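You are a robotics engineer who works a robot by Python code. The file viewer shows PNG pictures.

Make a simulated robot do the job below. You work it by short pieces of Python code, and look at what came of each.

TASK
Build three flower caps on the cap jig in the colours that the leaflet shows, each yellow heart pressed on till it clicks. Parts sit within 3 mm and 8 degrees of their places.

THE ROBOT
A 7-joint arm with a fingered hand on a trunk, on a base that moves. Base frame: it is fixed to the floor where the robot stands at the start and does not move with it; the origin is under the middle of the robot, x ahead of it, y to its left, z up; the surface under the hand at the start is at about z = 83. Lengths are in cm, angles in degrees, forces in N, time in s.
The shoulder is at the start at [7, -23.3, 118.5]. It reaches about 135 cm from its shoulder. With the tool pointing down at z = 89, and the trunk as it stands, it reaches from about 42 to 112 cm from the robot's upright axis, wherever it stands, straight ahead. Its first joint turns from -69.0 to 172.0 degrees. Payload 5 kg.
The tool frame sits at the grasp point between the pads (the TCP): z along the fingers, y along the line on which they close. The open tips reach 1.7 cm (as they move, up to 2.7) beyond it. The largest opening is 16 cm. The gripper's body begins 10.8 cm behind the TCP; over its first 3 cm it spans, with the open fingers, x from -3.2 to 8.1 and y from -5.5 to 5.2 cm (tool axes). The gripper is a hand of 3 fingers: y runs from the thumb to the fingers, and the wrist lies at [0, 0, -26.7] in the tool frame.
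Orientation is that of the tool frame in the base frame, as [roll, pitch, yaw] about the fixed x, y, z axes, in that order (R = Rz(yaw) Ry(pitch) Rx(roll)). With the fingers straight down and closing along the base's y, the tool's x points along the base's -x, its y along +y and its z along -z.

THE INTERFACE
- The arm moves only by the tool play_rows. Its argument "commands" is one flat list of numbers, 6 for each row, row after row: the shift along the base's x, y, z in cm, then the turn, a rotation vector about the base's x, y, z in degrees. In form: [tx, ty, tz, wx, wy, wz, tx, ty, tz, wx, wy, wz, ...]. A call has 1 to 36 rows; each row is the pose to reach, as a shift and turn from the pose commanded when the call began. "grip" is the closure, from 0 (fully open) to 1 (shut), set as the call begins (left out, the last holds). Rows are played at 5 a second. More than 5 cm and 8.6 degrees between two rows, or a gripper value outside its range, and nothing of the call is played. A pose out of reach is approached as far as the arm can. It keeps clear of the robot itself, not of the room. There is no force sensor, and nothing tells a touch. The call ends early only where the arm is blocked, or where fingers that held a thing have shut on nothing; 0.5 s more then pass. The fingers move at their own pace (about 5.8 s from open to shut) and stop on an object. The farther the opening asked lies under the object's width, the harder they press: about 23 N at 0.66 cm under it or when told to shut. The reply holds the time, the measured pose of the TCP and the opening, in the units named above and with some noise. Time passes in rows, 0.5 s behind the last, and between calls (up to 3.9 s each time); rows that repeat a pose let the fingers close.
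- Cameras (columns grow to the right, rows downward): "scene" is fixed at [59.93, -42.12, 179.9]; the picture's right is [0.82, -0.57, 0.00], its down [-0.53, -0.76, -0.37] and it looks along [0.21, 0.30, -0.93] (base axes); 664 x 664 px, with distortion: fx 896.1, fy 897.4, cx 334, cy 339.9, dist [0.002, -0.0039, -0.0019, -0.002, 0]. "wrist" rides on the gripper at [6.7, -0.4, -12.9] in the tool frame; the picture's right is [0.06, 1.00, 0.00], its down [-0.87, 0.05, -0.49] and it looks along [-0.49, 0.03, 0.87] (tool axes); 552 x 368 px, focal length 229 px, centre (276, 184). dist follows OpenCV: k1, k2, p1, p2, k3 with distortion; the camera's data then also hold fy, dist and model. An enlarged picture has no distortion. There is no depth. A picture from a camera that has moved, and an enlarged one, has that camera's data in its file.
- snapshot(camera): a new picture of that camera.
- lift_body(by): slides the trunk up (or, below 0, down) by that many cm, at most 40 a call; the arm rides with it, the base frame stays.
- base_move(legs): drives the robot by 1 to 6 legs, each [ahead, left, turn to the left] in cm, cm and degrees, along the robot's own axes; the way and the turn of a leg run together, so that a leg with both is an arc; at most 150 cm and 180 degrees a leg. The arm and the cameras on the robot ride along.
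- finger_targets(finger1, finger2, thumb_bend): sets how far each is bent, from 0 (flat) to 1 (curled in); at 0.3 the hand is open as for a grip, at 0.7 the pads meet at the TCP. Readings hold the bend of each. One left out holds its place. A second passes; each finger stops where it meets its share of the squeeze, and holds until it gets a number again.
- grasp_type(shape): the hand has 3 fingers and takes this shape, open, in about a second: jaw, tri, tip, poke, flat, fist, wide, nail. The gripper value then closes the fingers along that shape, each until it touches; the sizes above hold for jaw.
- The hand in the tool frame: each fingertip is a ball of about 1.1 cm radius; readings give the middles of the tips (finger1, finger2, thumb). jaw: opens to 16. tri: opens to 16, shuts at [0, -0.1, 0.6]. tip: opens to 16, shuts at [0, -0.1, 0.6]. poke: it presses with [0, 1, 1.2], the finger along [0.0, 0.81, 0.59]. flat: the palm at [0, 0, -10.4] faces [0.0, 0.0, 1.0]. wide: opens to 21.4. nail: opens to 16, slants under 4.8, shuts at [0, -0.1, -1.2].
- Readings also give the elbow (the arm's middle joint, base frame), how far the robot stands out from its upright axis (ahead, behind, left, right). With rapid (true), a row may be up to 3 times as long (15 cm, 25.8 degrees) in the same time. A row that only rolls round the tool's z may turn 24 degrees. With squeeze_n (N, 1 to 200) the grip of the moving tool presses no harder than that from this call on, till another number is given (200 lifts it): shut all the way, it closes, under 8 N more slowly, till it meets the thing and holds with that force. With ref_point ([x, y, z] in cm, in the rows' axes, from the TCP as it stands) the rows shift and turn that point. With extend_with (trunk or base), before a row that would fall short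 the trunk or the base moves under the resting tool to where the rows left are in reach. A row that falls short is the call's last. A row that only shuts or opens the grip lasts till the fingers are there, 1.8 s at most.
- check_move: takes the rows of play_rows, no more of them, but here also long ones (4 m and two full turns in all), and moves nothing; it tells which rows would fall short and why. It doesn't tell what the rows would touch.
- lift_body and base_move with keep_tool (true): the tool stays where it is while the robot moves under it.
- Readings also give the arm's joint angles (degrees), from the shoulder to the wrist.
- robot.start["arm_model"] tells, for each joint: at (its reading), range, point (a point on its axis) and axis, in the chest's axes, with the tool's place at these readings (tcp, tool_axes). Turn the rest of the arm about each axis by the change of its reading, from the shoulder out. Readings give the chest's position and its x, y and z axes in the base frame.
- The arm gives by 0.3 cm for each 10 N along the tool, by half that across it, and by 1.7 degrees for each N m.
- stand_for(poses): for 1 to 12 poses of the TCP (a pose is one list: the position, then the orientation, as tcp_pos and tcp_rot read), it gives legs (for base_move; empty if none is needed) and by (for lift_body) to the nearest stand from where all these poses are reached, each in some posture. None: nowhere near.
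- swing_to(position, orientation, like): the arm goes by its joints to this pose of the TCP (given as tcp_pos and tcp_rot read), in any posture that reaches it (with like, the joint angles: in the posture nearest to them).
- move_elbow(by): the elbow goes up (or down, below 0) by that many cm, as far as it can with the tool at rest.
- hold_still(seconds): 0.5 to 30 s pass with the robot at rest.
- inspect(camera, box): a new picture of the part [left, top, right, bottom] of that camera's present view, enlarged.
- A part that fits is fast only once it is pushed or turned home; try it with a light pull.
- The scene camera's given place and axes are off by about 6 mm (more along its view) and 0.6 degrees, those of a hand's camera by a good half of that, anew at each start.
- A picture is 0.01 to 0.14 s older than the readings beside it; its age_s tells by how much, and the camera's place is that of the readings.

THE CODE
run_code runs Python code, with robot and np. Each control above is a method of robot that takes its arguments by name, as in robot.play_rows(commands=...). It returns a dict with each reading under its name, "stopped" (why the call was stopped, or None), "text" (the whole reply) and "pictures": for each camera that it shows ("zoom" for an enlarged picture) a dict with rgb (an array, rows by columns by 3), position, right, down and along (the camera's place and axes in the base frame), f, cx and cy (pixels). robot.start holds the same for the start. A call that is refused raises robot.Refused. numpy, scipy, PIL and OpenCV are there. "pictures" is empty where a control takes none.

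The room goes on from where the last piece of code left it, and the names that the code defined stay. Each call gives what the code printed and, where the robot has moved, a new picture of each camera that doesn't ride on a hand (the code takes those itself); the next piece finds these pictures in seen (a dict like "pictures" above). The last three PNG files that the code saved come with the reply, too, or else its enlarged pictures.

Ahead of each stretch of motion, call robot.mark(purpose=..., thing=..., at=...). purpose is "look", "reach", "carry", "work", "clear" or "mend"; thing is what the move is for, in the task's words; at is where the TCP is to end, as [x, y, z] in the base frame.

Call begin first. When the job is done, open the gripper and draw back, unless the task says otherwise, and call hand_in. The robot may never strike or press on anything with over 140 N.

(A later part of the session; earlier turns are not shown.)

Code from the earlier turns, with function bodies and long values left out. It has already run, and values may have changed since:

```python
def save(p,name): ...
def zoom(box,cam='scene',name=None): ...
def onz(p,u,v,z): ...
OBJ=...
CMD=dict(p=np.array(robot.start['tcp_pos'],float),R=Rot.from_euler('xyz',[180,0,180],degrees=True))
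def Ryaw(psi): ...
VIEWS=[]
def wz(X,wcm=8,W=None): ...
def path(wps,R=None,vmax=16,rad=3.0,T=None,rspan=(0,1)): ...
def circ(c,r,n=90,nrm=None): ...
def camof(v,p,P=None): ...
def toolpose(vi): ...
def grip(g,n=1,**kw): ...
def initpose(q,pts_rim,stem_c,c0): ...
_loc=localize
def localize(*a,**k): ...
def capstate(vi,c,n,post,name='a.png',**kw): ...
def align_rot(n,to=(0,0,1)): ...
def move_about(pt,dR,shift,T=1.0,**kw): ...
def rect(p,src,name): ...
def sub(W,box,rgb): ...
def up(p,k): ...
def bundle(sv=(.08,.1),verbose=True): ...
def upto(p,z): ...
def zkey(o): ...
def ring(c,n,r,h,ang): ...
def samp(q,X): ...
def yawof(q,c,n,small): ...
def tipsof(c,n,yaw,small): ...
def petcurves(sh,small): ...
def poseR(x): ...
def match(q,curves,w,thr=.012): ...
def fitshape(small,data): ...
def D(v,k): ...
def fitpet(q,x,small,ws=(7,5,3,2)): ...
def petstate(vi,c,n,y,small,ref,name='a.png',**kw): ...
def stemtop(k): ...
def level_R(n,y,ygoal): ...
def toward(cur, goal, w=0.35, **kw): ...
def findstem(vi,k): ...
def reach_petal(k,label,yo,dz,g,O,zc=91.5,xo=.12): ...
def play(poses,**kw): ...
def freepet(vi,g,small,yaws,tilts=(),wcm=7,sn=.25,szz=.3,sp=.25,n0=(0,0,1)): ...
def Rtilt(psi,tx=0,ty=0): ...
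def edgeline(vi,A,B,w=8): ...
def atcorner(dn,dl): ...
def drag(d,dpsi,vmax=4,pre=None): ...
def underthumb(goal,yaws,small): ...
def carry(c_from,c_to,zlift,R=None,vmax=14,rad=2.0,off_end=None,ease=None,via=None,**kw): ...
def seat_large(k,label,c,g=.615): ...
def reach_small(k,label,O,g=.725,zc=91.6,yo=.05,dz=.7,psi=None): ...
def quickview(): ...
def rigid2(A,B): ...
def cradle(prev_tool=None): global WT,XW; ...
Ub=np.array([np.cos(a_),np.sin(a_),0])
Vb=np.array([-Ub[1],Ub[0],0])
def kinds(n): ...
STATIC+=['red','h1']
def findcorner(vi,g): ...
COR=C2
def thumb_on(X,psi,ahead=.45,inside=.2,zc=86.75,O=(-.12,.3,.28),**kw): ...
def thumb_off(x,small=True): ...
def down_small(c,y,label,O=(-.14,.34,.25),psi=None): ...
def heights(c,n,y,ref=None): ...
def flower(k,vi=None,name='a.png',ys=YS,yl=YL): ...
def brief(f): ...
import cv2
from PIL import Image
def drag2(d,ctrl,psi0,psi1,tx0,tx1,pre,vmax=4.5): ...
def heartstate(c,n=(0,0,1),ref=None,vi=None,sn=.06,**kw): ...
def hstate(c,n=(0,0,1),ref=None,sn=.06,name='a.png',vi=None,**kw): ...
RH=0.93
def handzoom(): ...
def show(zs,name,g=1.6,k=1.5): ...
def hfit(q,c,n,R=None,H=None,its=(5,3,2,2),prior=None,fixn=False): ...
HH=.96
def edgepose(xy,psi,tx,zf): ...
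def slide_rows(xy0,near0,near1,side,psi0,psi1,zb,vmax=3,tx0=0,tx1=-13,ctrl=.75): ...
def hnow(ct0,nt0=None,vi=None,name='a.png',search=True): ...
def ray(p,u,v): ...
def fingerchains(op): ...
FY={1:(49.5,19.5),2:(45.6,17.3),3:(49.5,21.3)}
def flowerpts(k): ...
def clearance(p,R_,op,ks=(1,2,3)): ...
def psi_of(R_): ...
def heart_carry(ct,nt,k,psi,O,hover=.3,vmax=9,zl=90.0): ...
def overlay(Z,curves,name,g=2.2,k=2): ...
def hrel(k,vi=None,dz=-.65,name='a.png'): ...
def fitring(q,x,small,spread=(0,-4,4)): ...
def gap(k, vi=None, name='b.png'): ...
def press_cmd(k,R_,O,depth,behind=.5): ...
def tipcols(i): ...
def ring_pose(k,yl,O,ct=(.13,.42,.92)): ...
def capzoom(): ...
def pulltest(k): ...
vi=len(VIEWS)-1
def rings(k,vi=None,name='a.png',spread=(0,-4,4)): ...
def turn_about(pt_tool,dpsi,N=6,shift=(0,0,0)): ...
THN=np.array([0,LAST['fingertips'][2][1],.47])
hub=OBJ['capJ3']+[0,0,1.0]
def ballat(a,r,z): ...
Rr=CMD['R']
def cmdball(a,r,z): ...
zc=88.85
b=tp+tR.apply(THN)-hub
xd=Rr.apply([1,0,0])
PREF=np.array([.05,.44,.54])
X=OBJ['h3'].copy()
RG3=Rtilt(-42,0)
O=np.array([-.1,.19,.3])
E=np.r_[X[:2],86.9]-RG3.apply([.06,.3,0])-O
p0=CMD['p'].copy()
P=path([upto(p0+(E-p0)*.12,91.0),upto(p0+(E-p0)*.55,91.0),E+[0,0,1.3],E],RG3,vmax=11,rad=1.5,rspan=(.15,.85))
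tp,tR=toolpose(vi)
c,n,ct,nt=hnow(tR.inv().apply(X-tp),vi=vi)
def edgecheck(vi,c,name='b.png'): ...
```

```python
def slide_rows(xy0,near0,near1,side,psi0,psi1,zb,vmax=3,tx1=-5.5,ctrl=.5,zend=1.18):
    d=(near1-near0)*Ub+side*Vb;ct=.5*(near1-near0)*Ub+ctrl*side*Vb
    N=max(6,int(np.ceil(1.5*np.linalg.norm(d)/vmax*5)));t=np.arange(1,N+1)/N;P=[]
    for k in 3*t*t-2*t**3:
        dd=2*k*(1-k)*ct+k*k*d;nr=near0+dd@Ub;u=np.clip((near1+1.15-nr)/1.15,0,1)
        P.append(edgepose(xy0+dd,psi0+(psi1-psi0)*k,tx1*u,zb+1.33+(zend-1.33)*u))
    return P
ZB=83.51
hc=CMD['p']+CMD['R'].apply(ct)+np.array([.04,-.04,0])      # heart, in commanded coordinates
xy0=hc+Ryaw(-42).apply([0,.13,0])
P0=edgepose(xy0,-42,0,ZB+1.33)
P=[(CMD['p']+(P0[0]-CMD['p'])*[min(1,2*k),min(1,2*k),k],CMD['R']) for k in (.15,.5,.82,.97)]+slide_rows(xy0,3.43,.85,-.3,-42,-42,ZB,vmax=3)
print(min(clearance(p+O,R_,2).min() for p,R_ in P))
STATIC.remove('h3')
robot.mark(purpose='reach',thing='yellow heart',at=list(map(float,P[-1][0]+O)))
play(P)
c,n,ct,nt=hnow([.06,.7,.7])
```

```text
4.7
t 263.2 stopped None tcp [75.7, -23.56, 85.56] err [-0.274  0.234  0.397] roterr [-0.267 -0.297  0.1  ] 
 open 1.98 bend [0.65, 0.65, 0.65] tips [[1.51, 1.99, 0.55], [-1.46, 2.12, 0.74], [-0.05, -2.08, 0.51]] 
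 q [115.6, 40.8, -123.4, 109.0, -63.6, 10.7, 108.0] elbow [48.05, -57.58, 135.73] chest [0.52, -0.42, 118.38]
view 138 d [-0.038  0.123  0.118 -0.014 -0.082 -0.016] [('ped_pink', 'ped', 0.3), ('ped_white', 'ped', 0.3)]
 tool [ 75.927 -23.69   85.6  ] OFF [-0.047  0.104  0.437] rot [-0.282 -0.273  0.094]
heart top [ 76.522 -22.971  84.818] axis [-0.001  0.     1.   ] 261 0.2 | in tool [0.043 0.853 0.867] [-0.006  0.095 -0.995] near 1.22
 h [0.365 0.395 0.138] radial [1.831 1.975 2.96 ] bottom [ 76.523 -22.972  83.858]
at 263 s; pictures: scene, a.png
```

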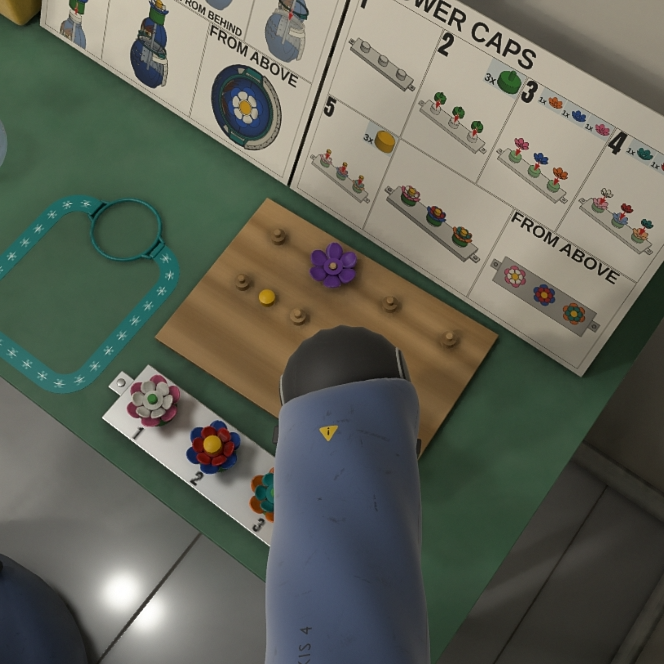

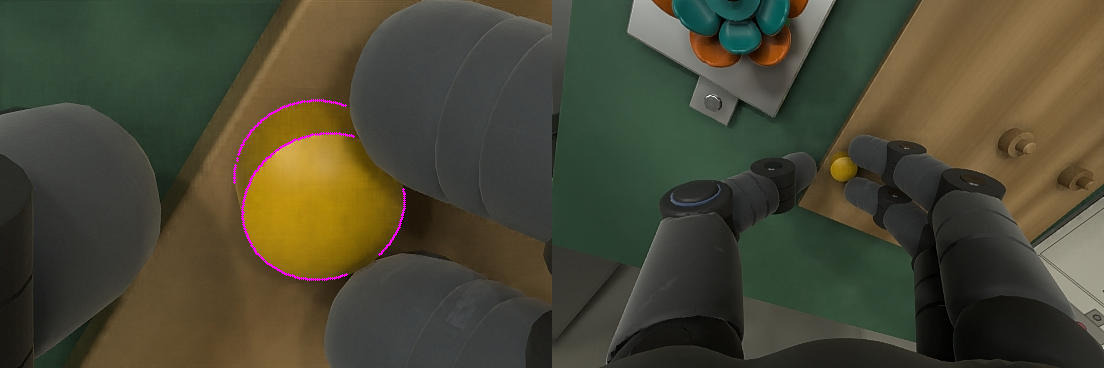

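```python
xy=CMD['p']+CMD['R'].apply(PREF)
play([edgepose(xy,-42,-5.8,ZB+1.13),edgepose(xy,-42,-6,ZB+1.1)])
grip(.97,squeeze_n=2.5)
c,n,ct,nt=hnow([.05,.45,.75])
```

```text
t 263.9 stopped None tcp [75.88, -23.67, 85.52] err [-0.092  0.128  0.449] roterr [ 0.008 -0.141  0.2  ] 
 open 1.99 bend [0.65, 0.65, 0.65] tips [[1.51, 1.99, 0.55], [-1.51, 2.07, 0.55], [-0.05, -2.08, 0.51]] 
 q [115.4, 41.3, -123.3, 109.2, -63.2, 10.4, 107.9] elbow [47.87, -58.39, 135.95] chest [0.53, -0.56, 118.35]
t 265.0 stopped None tcp [75.86, -23.51, 85.44] err [-0.112  0.288  0.369] roterr [-0.059 -0.216  0.1  ] 
 open 0.98 bend [0.68, 0.67, 0.68] tips [[1.52, 1.38, 0.58], [-1.46, 1.57, 0.57], [-0.03, -1.51, 0.44]] 
 q [115.4, 41.3, -123.2, 109.3, -63.1, 10.3, 107.8] elbow [48.22, -58.0, 135.23] chest [0.53, -0.53, 118.35]
view 139 d [-0.157  0.073  0.025 -0.027  0.01  -0.078] [('ped_pink', 'ped', 0.3), ('ped_white', 'ped', 0.3)]
 tool [ 75.933 -23.662  85.486] OFF [-0.039  0.135  0.415] rot [ 0.052 -0.348  0.112]
heart top [ 76.259 -23.301  84.803] axis [0.009 0.006 1.   ] 183 0.24 | in tool [0.001 0.409 0.731] [-0.007  0.119 -0.993] near 0.84
 h [0.236 0.279 0.051] radial [1.775 1.882 1.939] bottom [ 76.251 -23.306  83.843]
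at 265 s; pictures: scene, a.png
```

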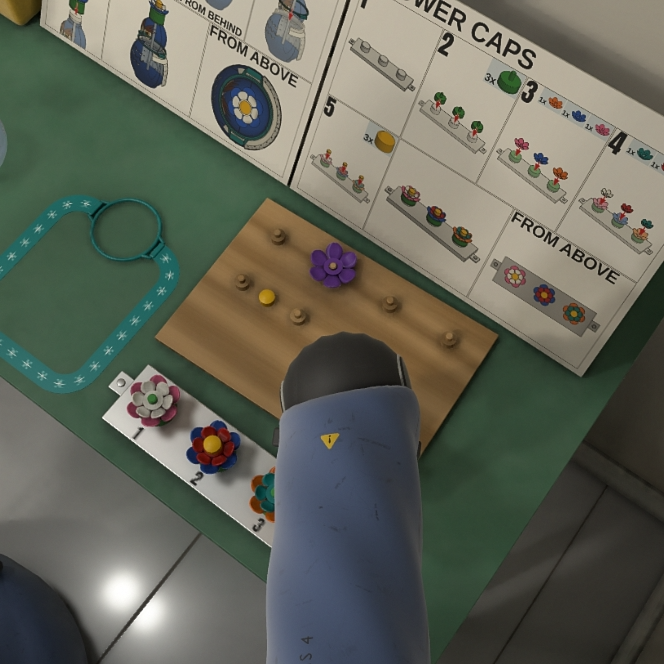

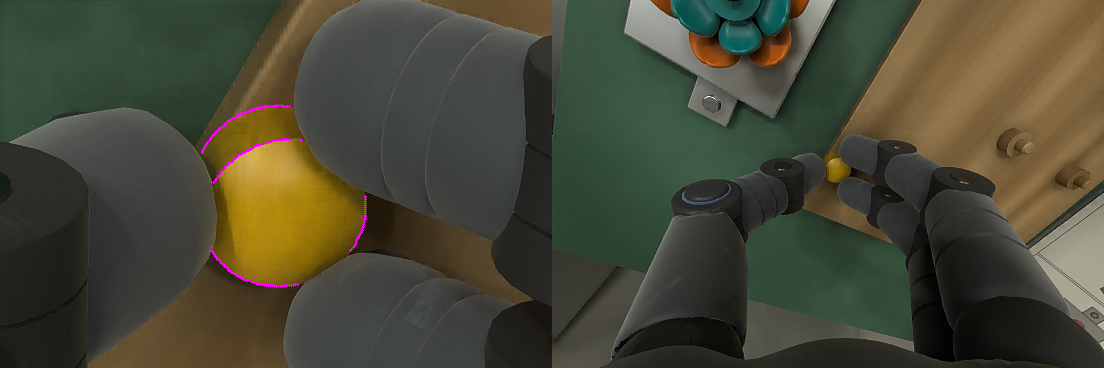

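```python
robot.mark(purpose='carry',thing='yellow heart',at=list(map(float,stemtop(3)+[0,0,1.5])))
play([(CMD['p']+[0,0,z],CMD['R']) for z in (.08,.2,.33,.43,.5,.55)])
c,n,ct,nt=hnow(ct,nt)
```

```text
t 266.3 stopped None tcp [75.78, -23.57, 85.99] err [-0.192  0.228  0.369] roterr [-0.067 -0.074  0.1  ] 
 open 0.89 bend [0.68, 0.68, 0.68] tips [[1.52, 1.38, 0.58], [-1.56, 1.5, 0.61], [-0.03, -1.51, 0.44]] 
 q [115.7, 41.2, -123.0, 109.3, -63.5, 10.8, 107.9] elbow [47.92, -58.04, 135.75] chest [0.55, -0.55, 118.35]
view 140 d [-0.046  0.126  0.073 -0.029 -0.017 -0.086] [('ped_pink', 'ped', 0.2), ('ped_white', 'ped', 0.3)]
 tool [ 75.883 -23.653  85.962] OFF [-0.088  0.144  0.342] rot [-0.05  -0.203  0.087]
heart top [ 76.203 -23.292  85.24 ] axis [0.033 0.001 0.999] 177 0.24 | in tool [0.006 0.403 0.77 ] [-0.027  0.129 -0.991] near 0.77
 h [0.253 0.351 0.07 ] radial [1.775 1.838 1.938] bottom [ 76.171 -23.292  84.28 ]
at 266 s; pictures: scene, a.png
```

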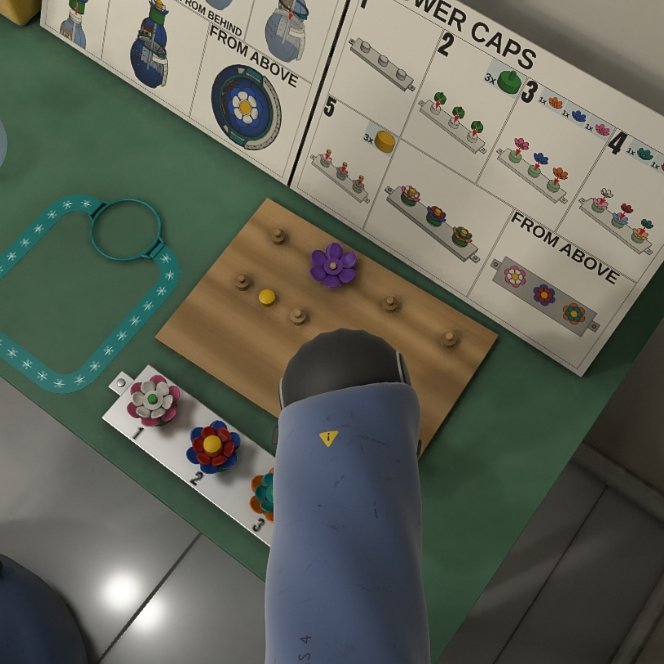

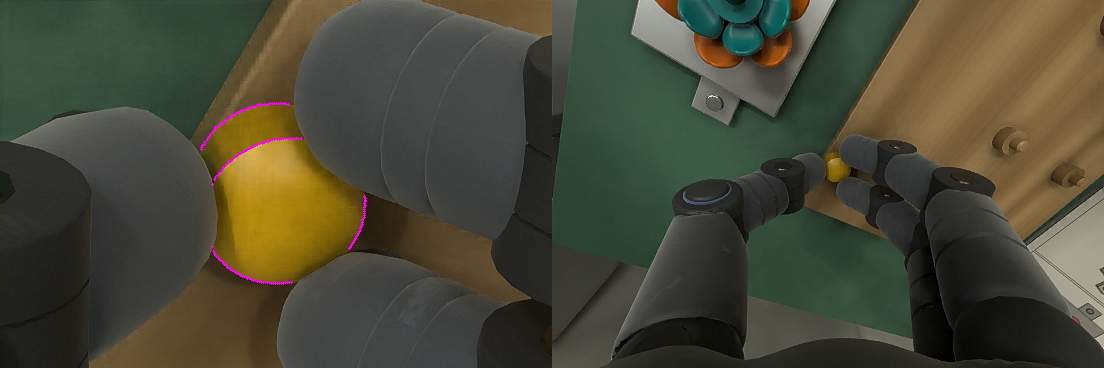

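```python
LAST=robot.hold_still(seconds=1);print(LAST['clock'],LAST['opening'],LAST['fingertips'])
c,n,ct,nt=hnow(ct,nt)
```

```text
267.3 0.89 [[1.52, 1.38, 0.58], [-1.56, 1.5, 0.61], [-0.03, -1.51, 0.44]]
view 141 d [-0.031  0.119  0.077 -0.023 -0.016 -0.093] [('ped_pink', 'ped', 0.3), ('ped_white', 'ped', 0.3)]
 tool [ 75.887 -23.661  85.937] OFF [-0.084  0.137  0.316] rot [-0.063 -0.189  0.094]
heart top [ 76.206 -23.3    85.214] axis [ 0.033 -0.     0.999] 177 0.22 | in tool [0.006 0.403 0.77 ] [-0.028  0.128 -0.991] near 0.77
 h [0.251 0.35  0.073] radial [1.775 1.838 1.938] bottom [ 76.175 -23.299  84.254]
at 267 s; pictures: scene, a.png
```

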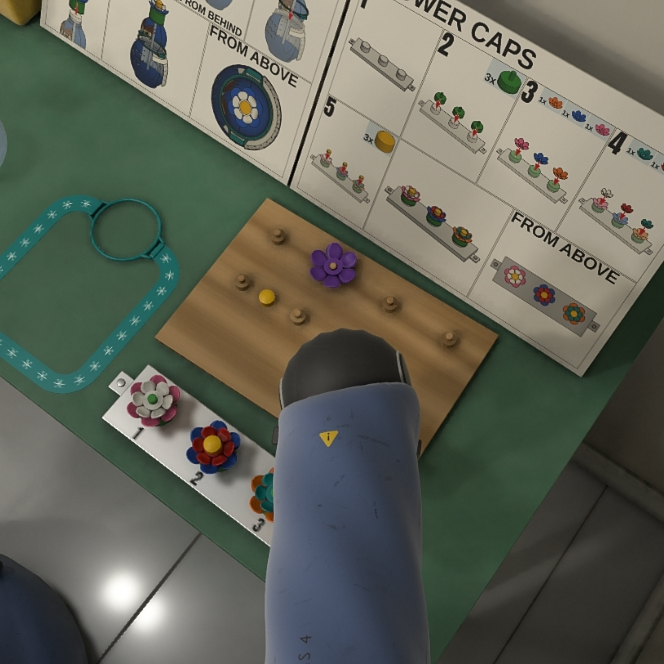

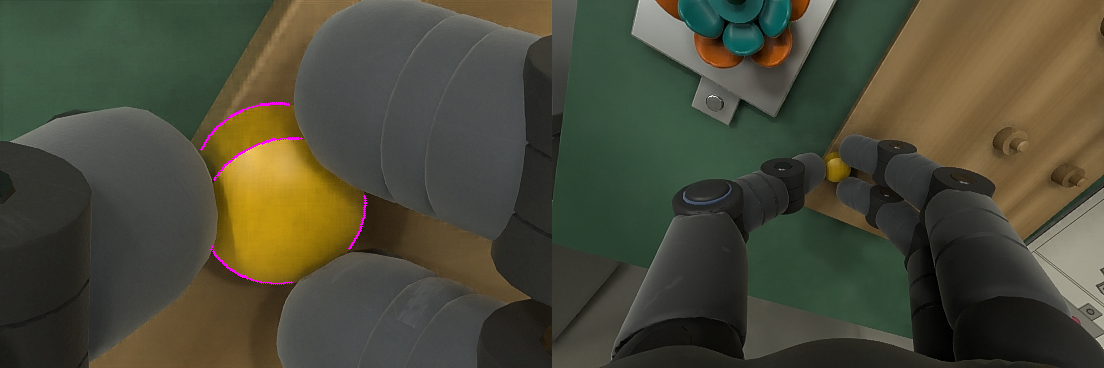

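```python
O3=np.array([-.1,.16,.31])
P=heart_carry(ct,nt,3,-39.5,O3,hover=.25,vmax=8,zl=89.7)
cl=np.array([clearance(p+O3,R_,.9) for p,R_ in P]);print(len(P),cl.min(1))
bt=ct-HH*nt;X3=flowerpts(3)
print('heart clearance',[round(float(np.linalg.norm(circ(p+O3+R_.apply(bt),RH,24)[:,None]-X3[None],axis=2).min()),2) for p,R_ in P])
assert cl.min()>.25
play(P)
STATIC.remove('capJ3')
OBJ['hJ2']=stemtop(2)+[0,0,-.79+HH+.08]
brief(_loc)
```

```text
17 [4.84 4.94 5.02 5.2  5.45 5.22 4.2  3.19 2.16 1.6  1.63 1.42 1.38 1.03 0.85 0.73 0.67]
heart clearance [6.99, 6.76, 6.48, 6.28, 6.23, 5.75, 4.51, 3.23, 2.3, 1.77, 1.48, 1.26, 1.12, 0.78, 0.62, 0.54, 0.5]
t 270.2 stopped stopped in row 13: the held thing left the tool; the commanded pose is now the measured one tcp [66.56, -21.29, 91.29] err [0.525 0.305 1.266] roterr [-0.143  0.387 -0.229] 
 open 0.66 bend [0.69, 0.69, 0.68] tips [[1.48, 1.28, 0.66], [-1.48, 1.26, 0.56], [0.05, -1.57, 0.45]] 
 q [121.5, 44.7, -120.3, 123.3, -66.4, 10.0, 116.1] elbow [43.79, -60.56, 138.89] chest [0.5, -0.56, 118.3]
clock: 270.2
tcp_pos: [66.56, -21.29, 91.29]
tcp_rot: [173.1, 1.2, 140.1]
opening: 0.66
shape: jaw
bend: [0.69, 0.69, 0.68]
fingertips: [[1.48, 1.28, 0.66], [-1.48, 1.26, 0.56], [0.05, -1.57, 0.45]]
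joint angles: [121.5, 44.7, -120.3, 123.3, -66.4, 10.0, 116.1]
elbow: [43.79, -60.56, 138.89]
joints allow a turn about the tool's z of: [50.0, -290.0]
trunk travel left (down, up): [-57.5, 36.5]
robot x, y, heading: [0.3, -0.26, 0.1]
stands out: [72.5, 28.0, 28.0, 70.6]
chest position: [0.5, -0.56, 118.3]
chest axes: [[1.0, 0.0, -0.004], [0.0, 1.0, 0.0042], [0.004, -0.0042, 1.0]]
stopped in row 13: the held thing left the tool; the commanded pose is now the measured one
Traceback (most recent call last):
  File "code169", line 7, in <module>
    play(P)
    ~~~~^^^
  File "code60", line 11, in play
    raise RuntimeError(r['stopped'])
RuntimeError: stopped in row 13: the held thing left the tool; the commanded pose is now the measured one
at 270 s; pictures: scene
```

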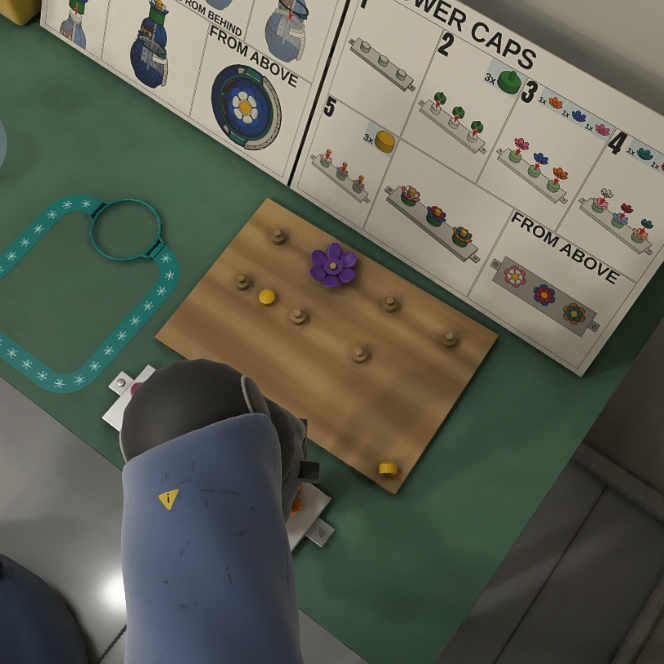

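```python
z=zoom([333,413,444,524]);Image.fromarray(np.clip(np.array(z['rgb'])*1.7,0,255).astype(np.uint8)).save('a.png')
zs_=camof('s',z);print(onz(zs_,330,335,84.75))
vi=localize();save(VIEWS[vi]['W'],'b.png')
Xh=onz(zs_,330,335,84.75)
zw=wz(Xh,6)
if zw is not None: Image.fromarray(cv2.resize(np.clip(np.array(zw['rgb'])*1.7,0,255).astype(np.uint8),None,fx=1.6,fy=1.6)).save('c.png')
print(CMD['p'],psi_of(CMD['R']))
```

```text
Traceback (most recent call last):
  File "code170", line 2, in <module>
    zs_=camof('s',z);print(onz(zs_,330,335,84.75))
                           ~~~^^^^^^^^^^^^^^^^^^^
  File "code4", line 8, in onz
    o,d=ray(p,u,v); return o+d*(z-o[2])/d[2]
    ^^^
ValueError: too many values to unpack (expected 2)
at 270 s; pictures: a.png
```

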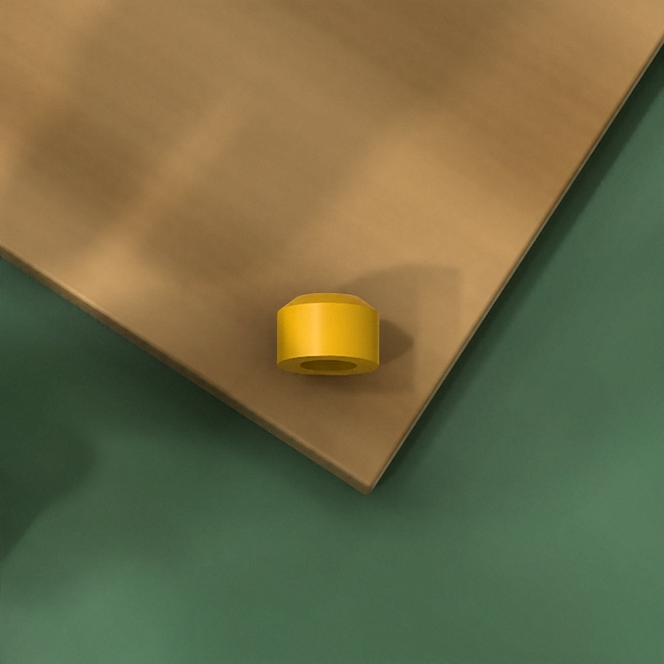

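```python
def ray(p,u,v):
    d=np.array(p['along'])+np.array(p['right'])*(u-p['cx'])/p['f']+np.array(p['down'])*(v-p['cy'])/p['f']
    return np.array(p['position'],float),d/np.linalg.norm(d)
zs_=camof('s',z);zb=83.85
Xb=onz(zs_,328.5,365.5,zb+RH);print('bore face centre',Xb,'near',(Xb-COR)@Ub,'left',-(Xb-COR)@Vb)
cor2=onz(zs_,369,490,zb);print('corner',cor2,(cor2-COR)@Ub,-(cor2-COR)@Vb)
a_=onz(zs_,277,364,zb+RH);b_=onz(zs_,380,366.5,zb+RH);print('diam',np.linalg.norm(a_-b_),'axis dir',np.degrees(np.arctan2(*(b_-a_)[1::-1]))+90)
def lying(Xb,az):
    ax=np.array([np.cos(np.radians(az)),np.sin(np.radians(az)),0]);e=np.cross([0,0,1],ax);t=np.linspace(0,2*np.pi,48,endpoint=False)
    ring=np.outer(np.cos(t),e)+np.outer(np.sin(t),[0,0,1])
    return [(Xb+RH*ring,(255,0,255)),(Xb+.52*ring,(255,0,255)),(Xb+HH*ax+RH*ring,(0,255,255))]
overlay(zs_,lying(Xb,54),'a.png',1.7,4);Image.open('a.png').crop((900,1000,1900,2050)).save('a.png')
vi=localize();save(VIEWS[vi]['W'],'b.png')
zw=wz(Xb,6)
if zw is not None: overlay(camof(vi,zw),lying(Xb,54),'c.png',1.7,2)
print(CMD['p'],psi_of(CMD['R']))
```

```text
bore face centre [ 77.624 -25.564  84.78 ] near 1.2714846655848298 left 31.297218547530182
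corner [ 77.066 -27.695  83.85 ] -0.03932684349804361 33.066747460232
diam 1.8682156309072684 axis dir 54.29254647180383
view 142 d [-0.055 -0.122 -0.009 -0.356 -0.077  0.018] [('purple', 'hub', 0.4), ('ped_teal', 'ped', 0.8), ('h1', 'heart', 0.4), ('capJ3', 'stem', 0.3)]
 tool [ 66.658 -21.384  91.205] OFF [-0.187  0.09   0.241] rot [-0.251 -0.247 -0.097]
[ 66.845 -21.474  90.964] -39.807001788232384
at 270 s; pictures: a.png, b.png, c.png
```

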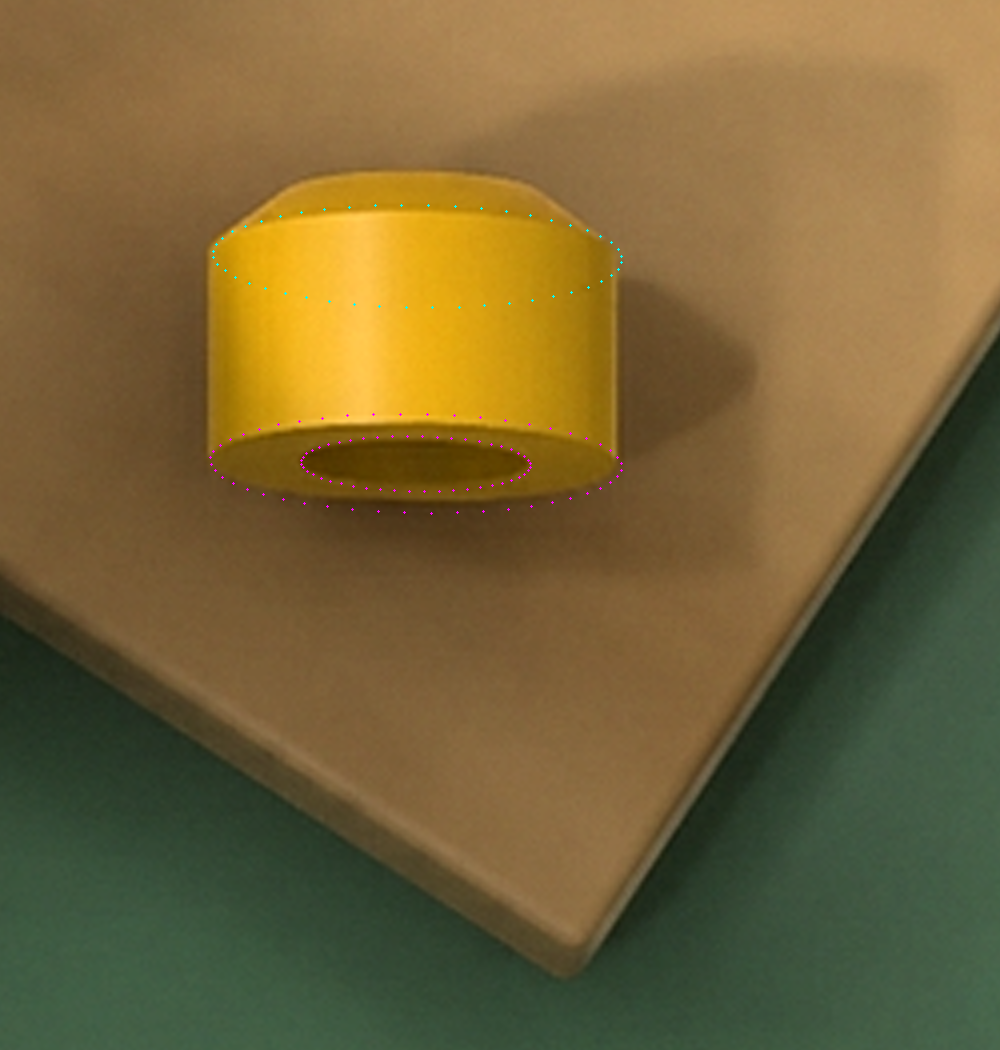

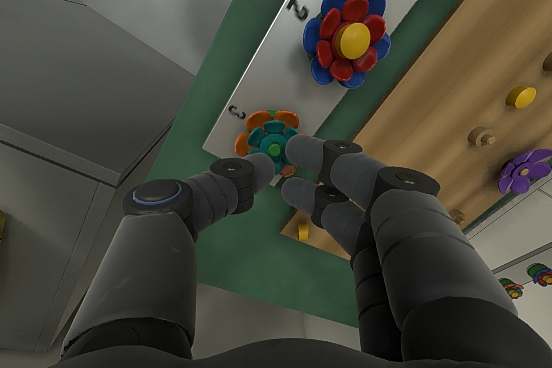

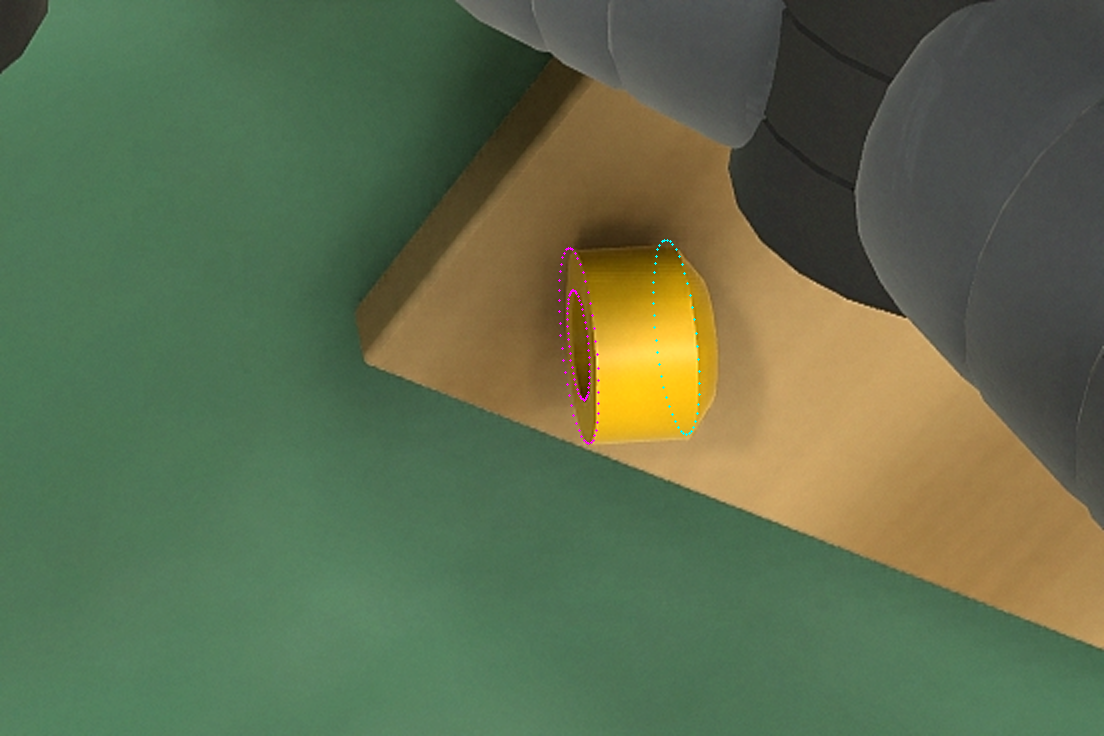

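```python
xs,xl=rings(3,vi,'c.png');FY[3]=(xl[5],xs[5])
Xb=np.array([77.63,-25.55,84.76]);AZ=55.3
ax=np.array([np.cos(np.radians(AZ)),np.sin(np.radians(AZ)),0]);RT=Rtilt(AZ-90,0)
THT=np.array([0,-2.5,.47]);O=np.array([-.05,.12,.31])
E=np.r_[Xb[:2],83.82+2.86+1.0]-.08*ax-RT.apply(THT)-O
robot.mark(purpose='mend',thing='yellow heart',at=list(map(float,E+O)))
p0=CMD['p'].copy()
P=path([upto(p0+(E-p0)*.55,p0[2]),E+[0,0,.9],E],RT,vmax=11,rad=1.5,rspan=(.1,.85))
print([float(clearance(p+O,R_,2.6).min()) for p,R_ in P])
play(P,grip=.835)
vi=localize();Z=camof(vi,wz(Xb+.4*ax,5));overlay(Z,lying(Xb,AZ),'a.png',1.8,2)
save(VIEWS[vi]['W'],'b.png')
tp,tR=toolpose(vi);THT[1]=LAST['fingertips'][2][1];b=tp+tR.apply(THT);print('thumb-Xb',b-Xb,(b-Xb)@ax)
```

```text
small [ 0.069 -0.021 -0.06 ] [ 0.003  0.006 22.623] 81  large [ 0.08  -0.075 -0.7  ] [-0.023  0.004 53.07 ] 89 large in tool [ 0.525 -0.532  4.204] psi -39.86091776586992
[1.25, 1.31, 1.6, 2.42, 3.77, 5.0, 6.35, 7.57, 8.07, 8.02]
t 272.7 stopped None tcp [78.61, -23.6, 88.22] err [-0.448  0.08   0.38 ] roterr [-0.082  0.057 -0.1  ] 
 open 2.76 bend [0.64, 0.64, 0.63] tips [[1.5, 2.49, 0.63], [-1.51, 2.37, 0.6], [0.0, -2.57, 0.51]] 
 q [117.1, 35.2, -124.4, 101.7, -68.3, 17.6, 98.0] elbow [50.72, -53.21, 138.09] chest [0.58, -0.49, 118.35]
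view 143 d [-0.015  0.081  0.05  -0.032 -0.033 -0.053] [('ped_pink', 'ped', 0.3), ('ped_white', 'ped', 0.4)]
 tool [ 78.77  -23.717  88.205] OFF [-0.287 -0.037  0.365] rot [-0.021  0.028 -0.048]
thumb-Xb [-0.325 -0.279  2.977] -0.4143730323497918
at 273 s; pictures: scene, c.png, a.png, b.png
```

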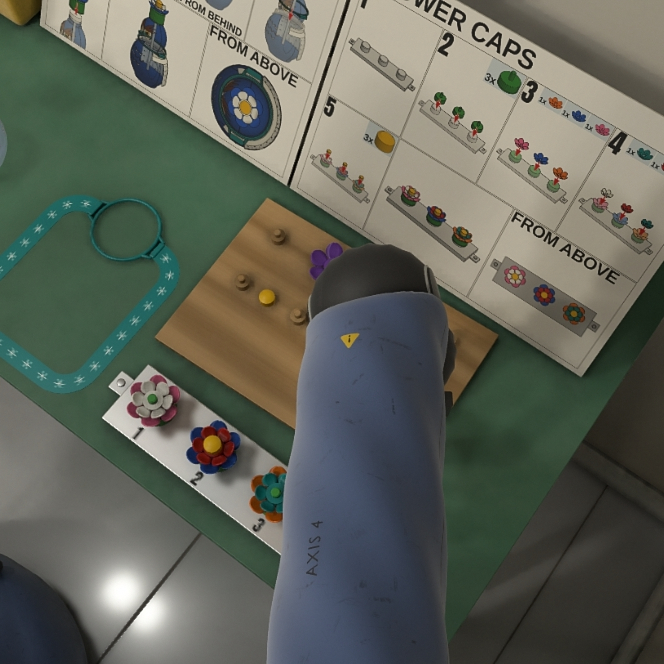

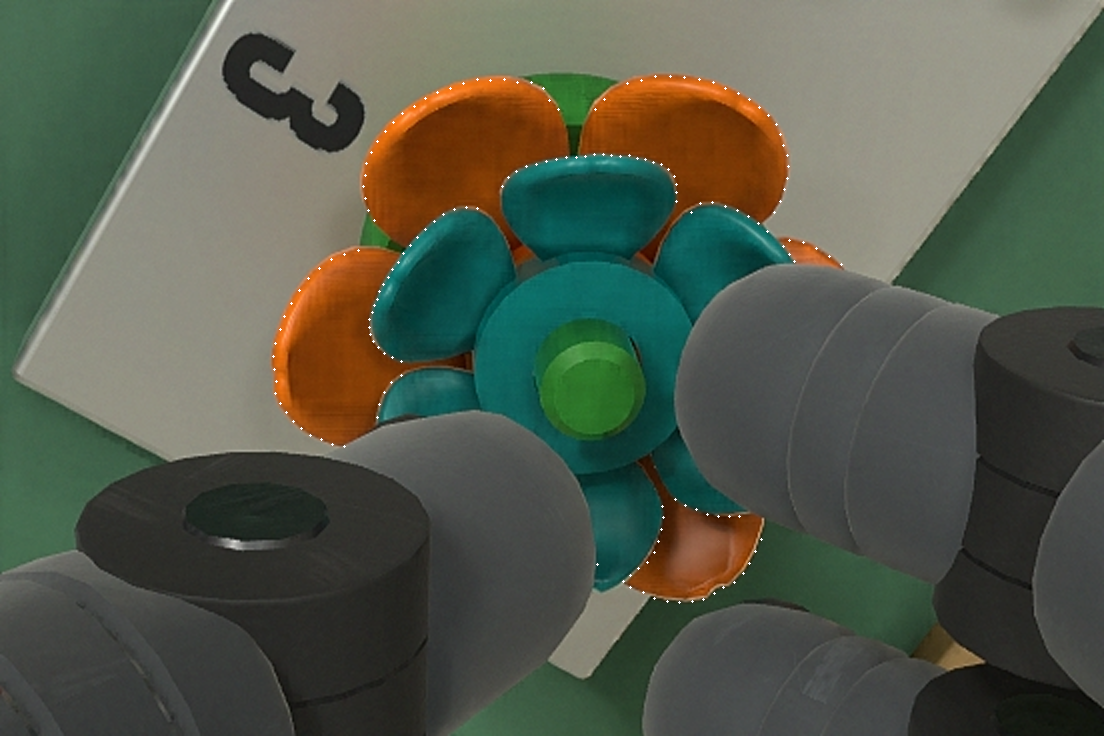

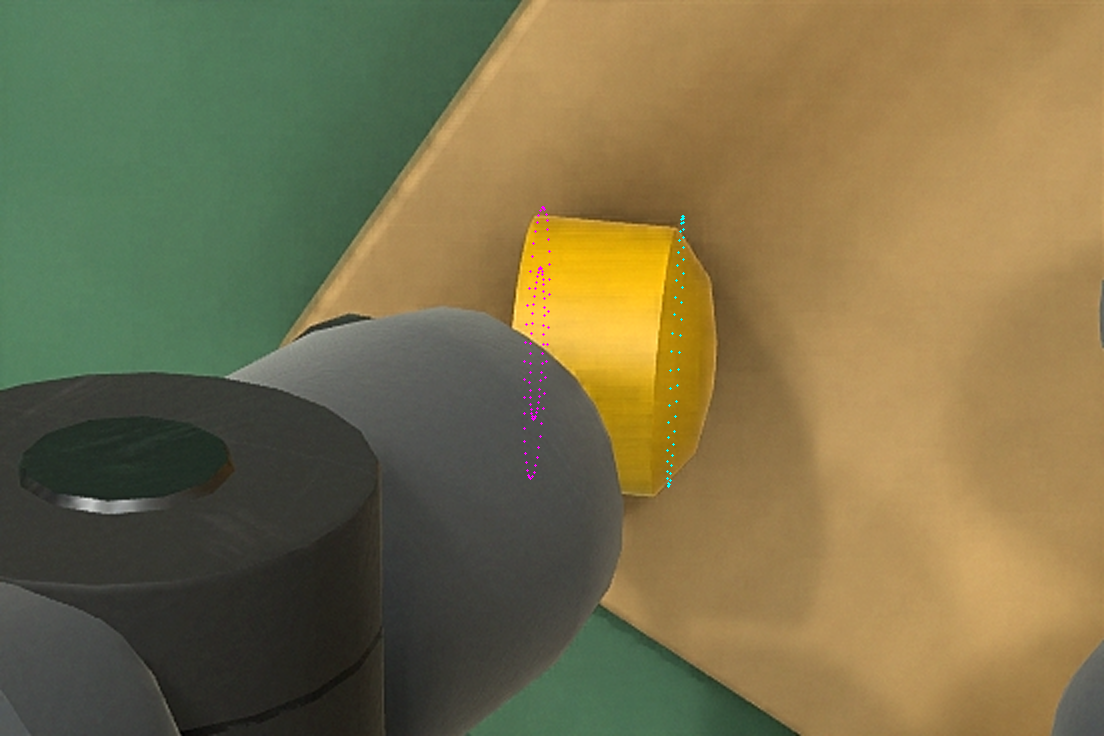

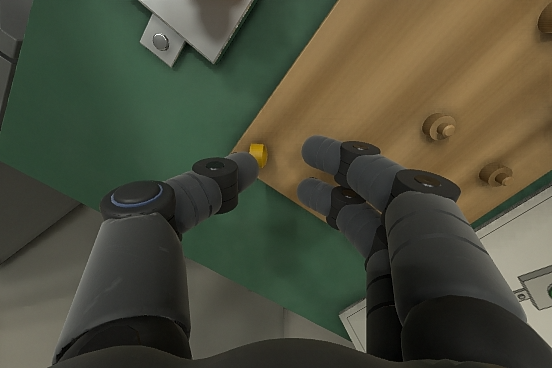

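```python
def ballring(Z,b,r):
    v=b-np.array(Z['position']);v/=np.linalg.norm(v);return circ(b,r,72,v)
xt=RT.apply([1,0,0])
def lying2(piv,az,th):
    ax0=np.array([np.cos(np.radians(az)),np.sin(np.radians(az)),0]);e=np.cross([0,0,1],ax0);t=np.linspace(0,2*np.pi,48,endpoint=False);a=np.radians(th)
    up_=np.cos(a)*np.array([0,0,1.])-np.sin(a)*ax0;axx=np.cos(a)*ax0+np.sin(a)*np.array([0,0,1.]);c0=piv+.9*up_
    ring=np.outer(np.cos(t),e)+np.outer(np.sin(t),up_)
    return [(c0+RH*ring,(255,0,255)),(c0+HH*axx+RH*ring,(0,255,255))]
piv=np.r_[Xb[:2],83.85]-.065*xt-.01*ax
overlay(Z,lying2(piv,54,3.5)+[(ballring(Z,b,1.2),(0,255,0))],'a.png',1.8,2)
print((b-piv)@ax,(b-piv)@xt,b[2]-piv[2])
```

```text
-0.4043730323497879 0.17316473687453873 3.8866583065521496
at 273 s; pictures: a.png
```

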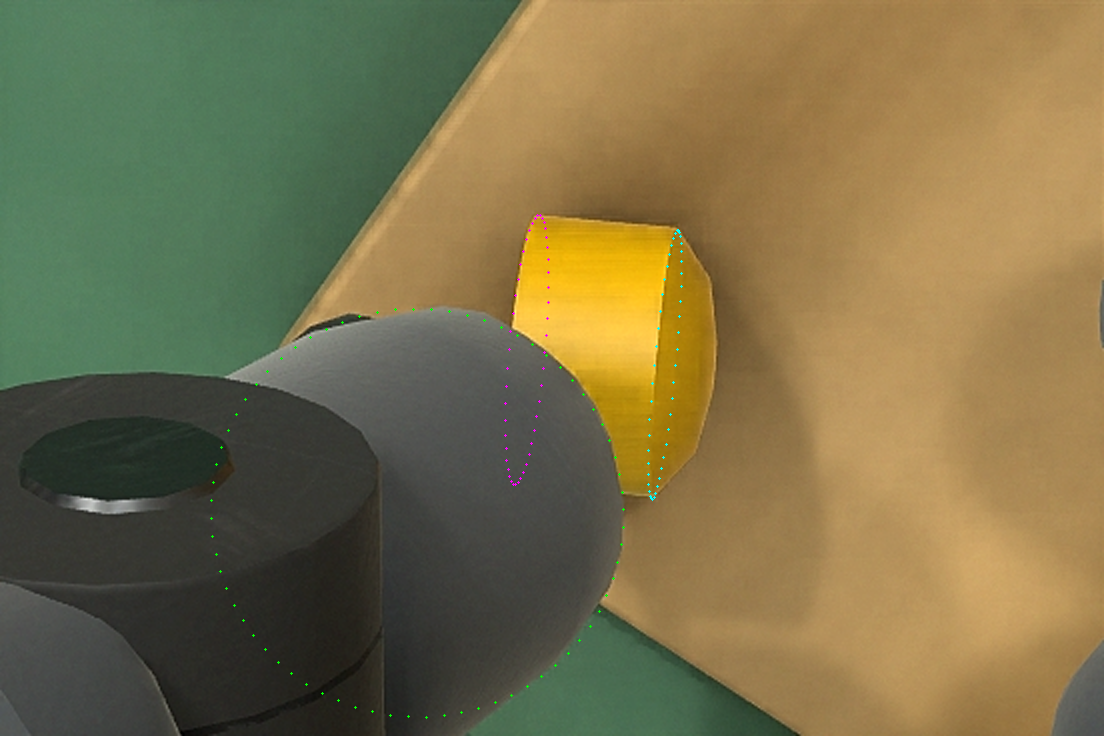

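```python
g=CMD['p']+.17*ax-.125*xt+[0,0,-.98]
play([(g+[0,0,z],RT) for z in (.8,.5,.25,.09,0)])
def tipview(th):
    global vi,b,Z
    vi=localize();Z=camof(vi,wz(piv+[0,0,1.2]-.3*ax,5));tp,tR=toolpose(vi);b=tp+tR.apply(THT)
    overlay(Z,lying2(piv,54,th)+[(ballring(Z,b,1.2),(0,255,0))],'a.png',1.9,2)
    print('forward',-(b-piv)@ax,'side',(b-piv)@xt,'height',b[2]-piv[2])
tipview(3.5)
```

```text
t 273.9 stopped None tcp [78.91, -23.67, 87.03] err [-0.347 -0.058  0.17 ] roterr [-0.082  0.057 -0.1  ] 
 open 2.75 bend [0.64, 0.64, 0.63] tips [[1.5, 2.49, 0.63], [-1.51, 2.37, 0.6], [0.0, -2.57, 0.51]] 
 q [116.1, 35.1, -124.4, 101.2, -67.9, 17.0, 97.8] elbow [50.7, -52.99, 137.55] chest [0.58, -0.49, 118.35]
view 144 d [-0.036  0.134  0.063 -0.04   0.003 -0.076] [('ped_pink', 'ped', 0.3), ('ped_white', 'ped', 0.3)]
 tool [ 79.087 -23.728  87.131] OFF [-0.17  -0.116  0.271] rot [ 0.009  0.098 -0.07 ]
forward 0.23271710974522986 side -0.09200185118276023 height 2.812756198342967
at 274 s; pictures: scene, a.png
```

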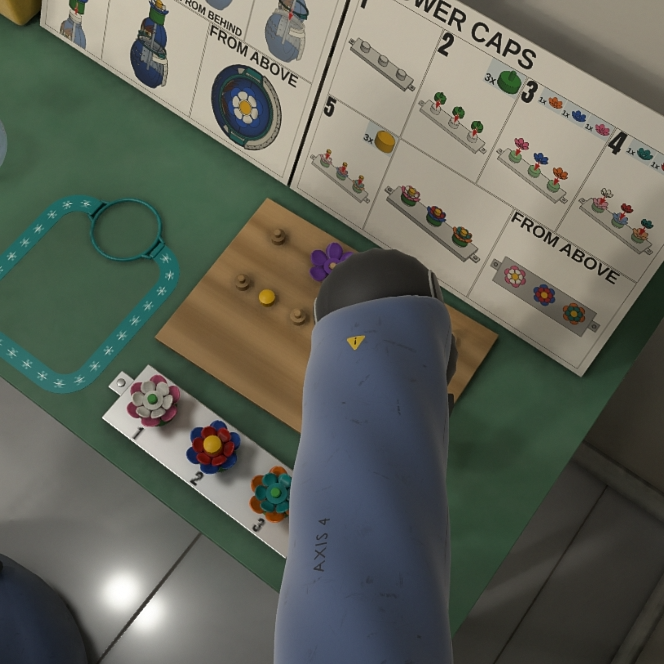

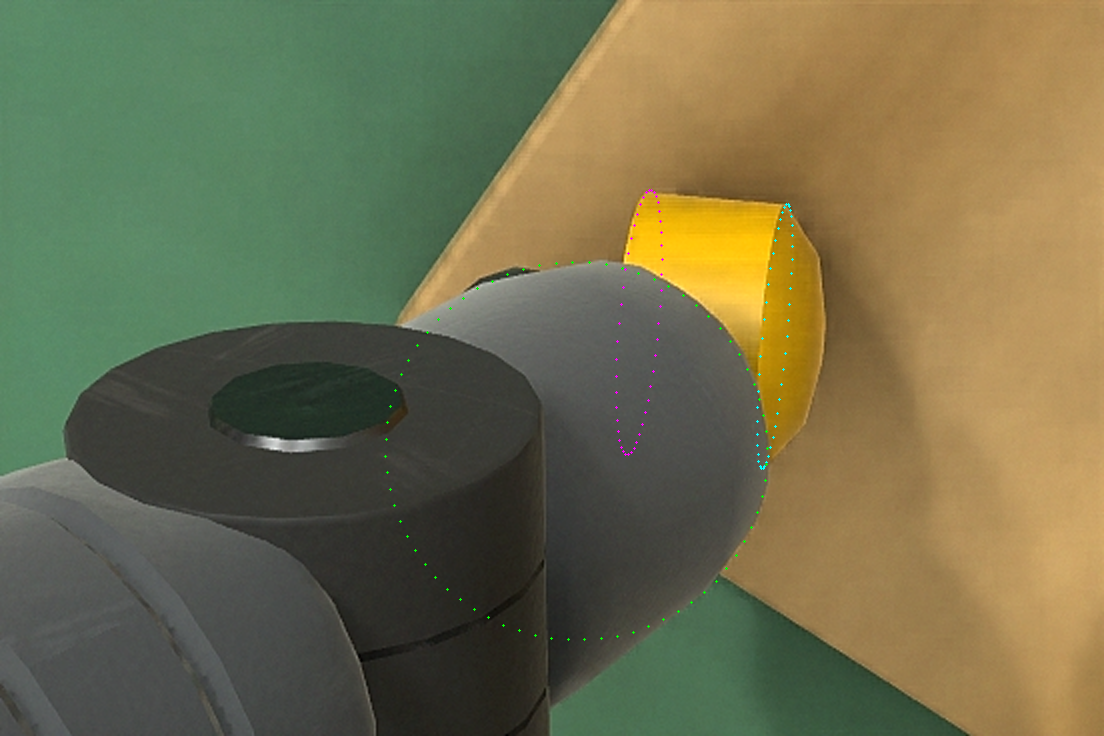

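```python
def arc(th,rho=2.83):
    a=np.radians(th);s=-.06+1.05*np.radians(th-3.5);return np.array([rho*np.sin(a)-s*np.cos(a),rho*np.cos(a)+s*np.sin(a)])
Ot=np.array([-.2,-.09,.29])
def ballcmd(f,h): return piv-f*ax+[0,0,h]-RT.apply(THT)-Ot
robot.mark(purpose='mend',thing='yellow heart',at=list(map(float,ballcmd(3.2,1.3)+Ot)))
play([(ballcmd(*arc(t)),RT) for t in (6,11,17,22,25)])
tipview(25)
```

```text
t 275.2 stopped None tcp [78.61, -24.05, 87.13] err [-0.222  0.077  0.394] roterr [-0.082  0.057 -0.1  ] 
 open 2.75 bend [0.64, 0.64, 0.63] tips [[1.5, 2.49, 0.63], [-1.51, 2.37, 0.6], [0.0, -2.57, 0.51]] 
 q [116.3, 35.7, -124.4, 101.9, -68.0, 16.7, 97.8] elbow [50.5, -53.71, 137.44] chest [0.58, -0.5, 118.35]
view 145 d [-0.161  0.142  0.029 -0.089  0.027 -0.037] [('ped_pink', 'ped', 0.3), ('ped_white', 'ped', 0.4)]
 tool [ 78.649 -24.177  87.101] OFF [-0.184 -0.05   0.365] rot [ 0.033  0.024 -0.102]
forward 0.8512087020588961 side 0.013973491112787135 height 2.78014676825741
at 275 s; pictures: scene, a.png
```

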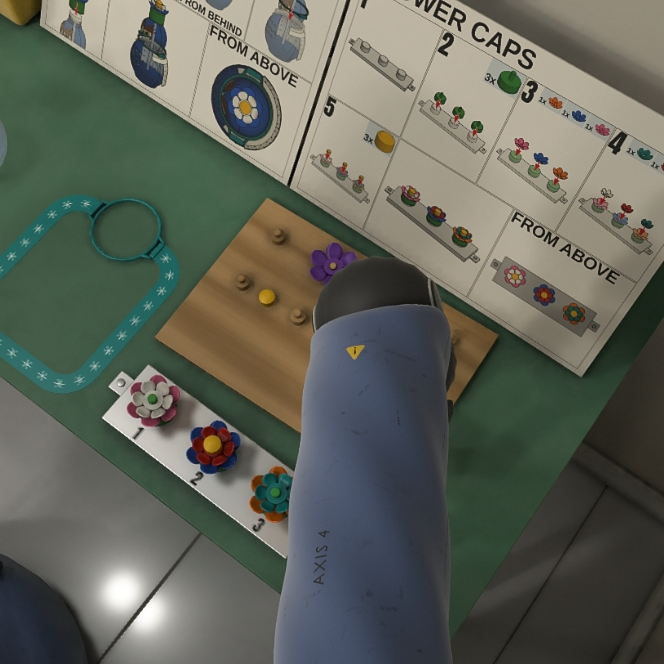

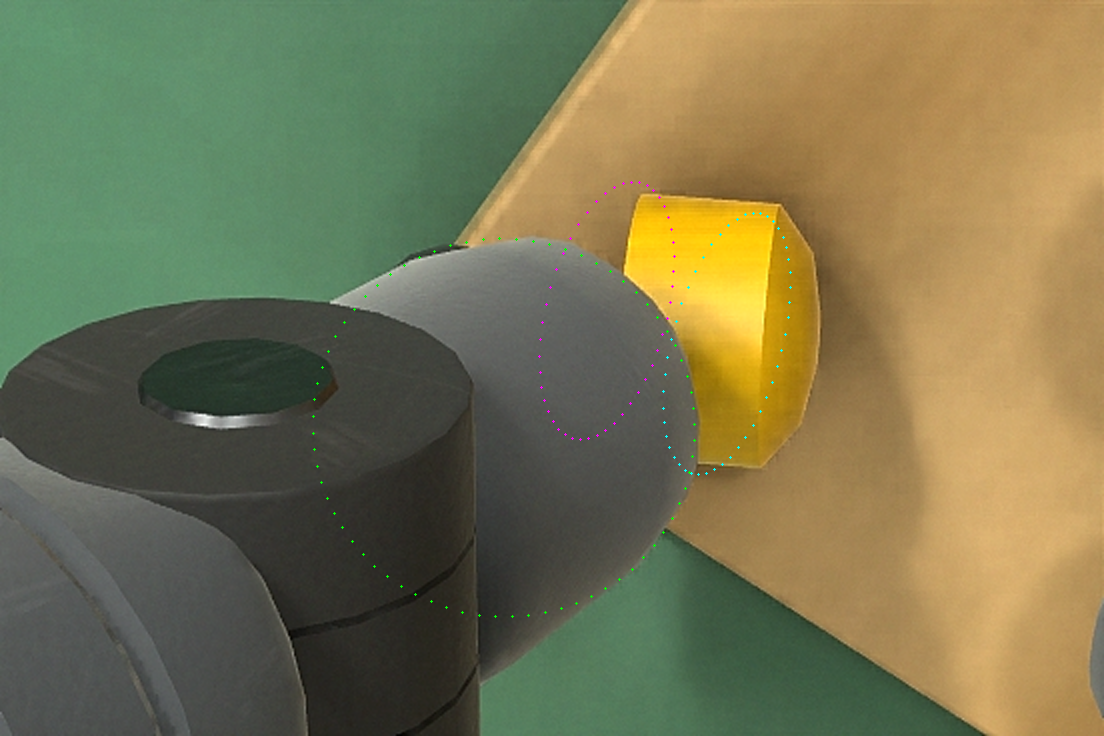

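```python
Ot=np.array([-.19,-.08,.31])
play([(ballcmd(f,h),RT) for f,h in ((.75,2.85),(.45,2.92),(.22,2.88),(.18,2.76),(.18,2.66))])
tipview(3.5)
```

```text
t 276.5 stopped None tcp [78.96, -23.47, 87.08] err [-0.268  0.08   0.41 ] roterr [-0.164  0.114 -0.1  ] 
 open 2.81 bend [0.64, 0.64, 0.63] tips [[1.5, 2.49, 0.63], [-1.51, 2.37, 0.6], [-0.01, -2.64, 0.54]] 
 q [115.9, 35.0, -124.2, 101.1, -68.1, 17.0, 97.8] elbow [50.78, -53.09, 137.86] chest [0.56, -0.5, 118.35]
view 146 d [-0.087  0.15   0.152 -0.035 -0.036 -0.088] [('ped_pink', 'ped', 0.3), ('ped_white', 'ped', 0.3)]
 tool [ 79.066 -23.591  87.123] OFF [-0.162 -0.041  0.453] rot [-0.104  0.056 -0.117]
forward 0.1326912667593434 side 0.004796161930225552 height 2.807814497913384
at 277 s; pictures: scene, a.png
```

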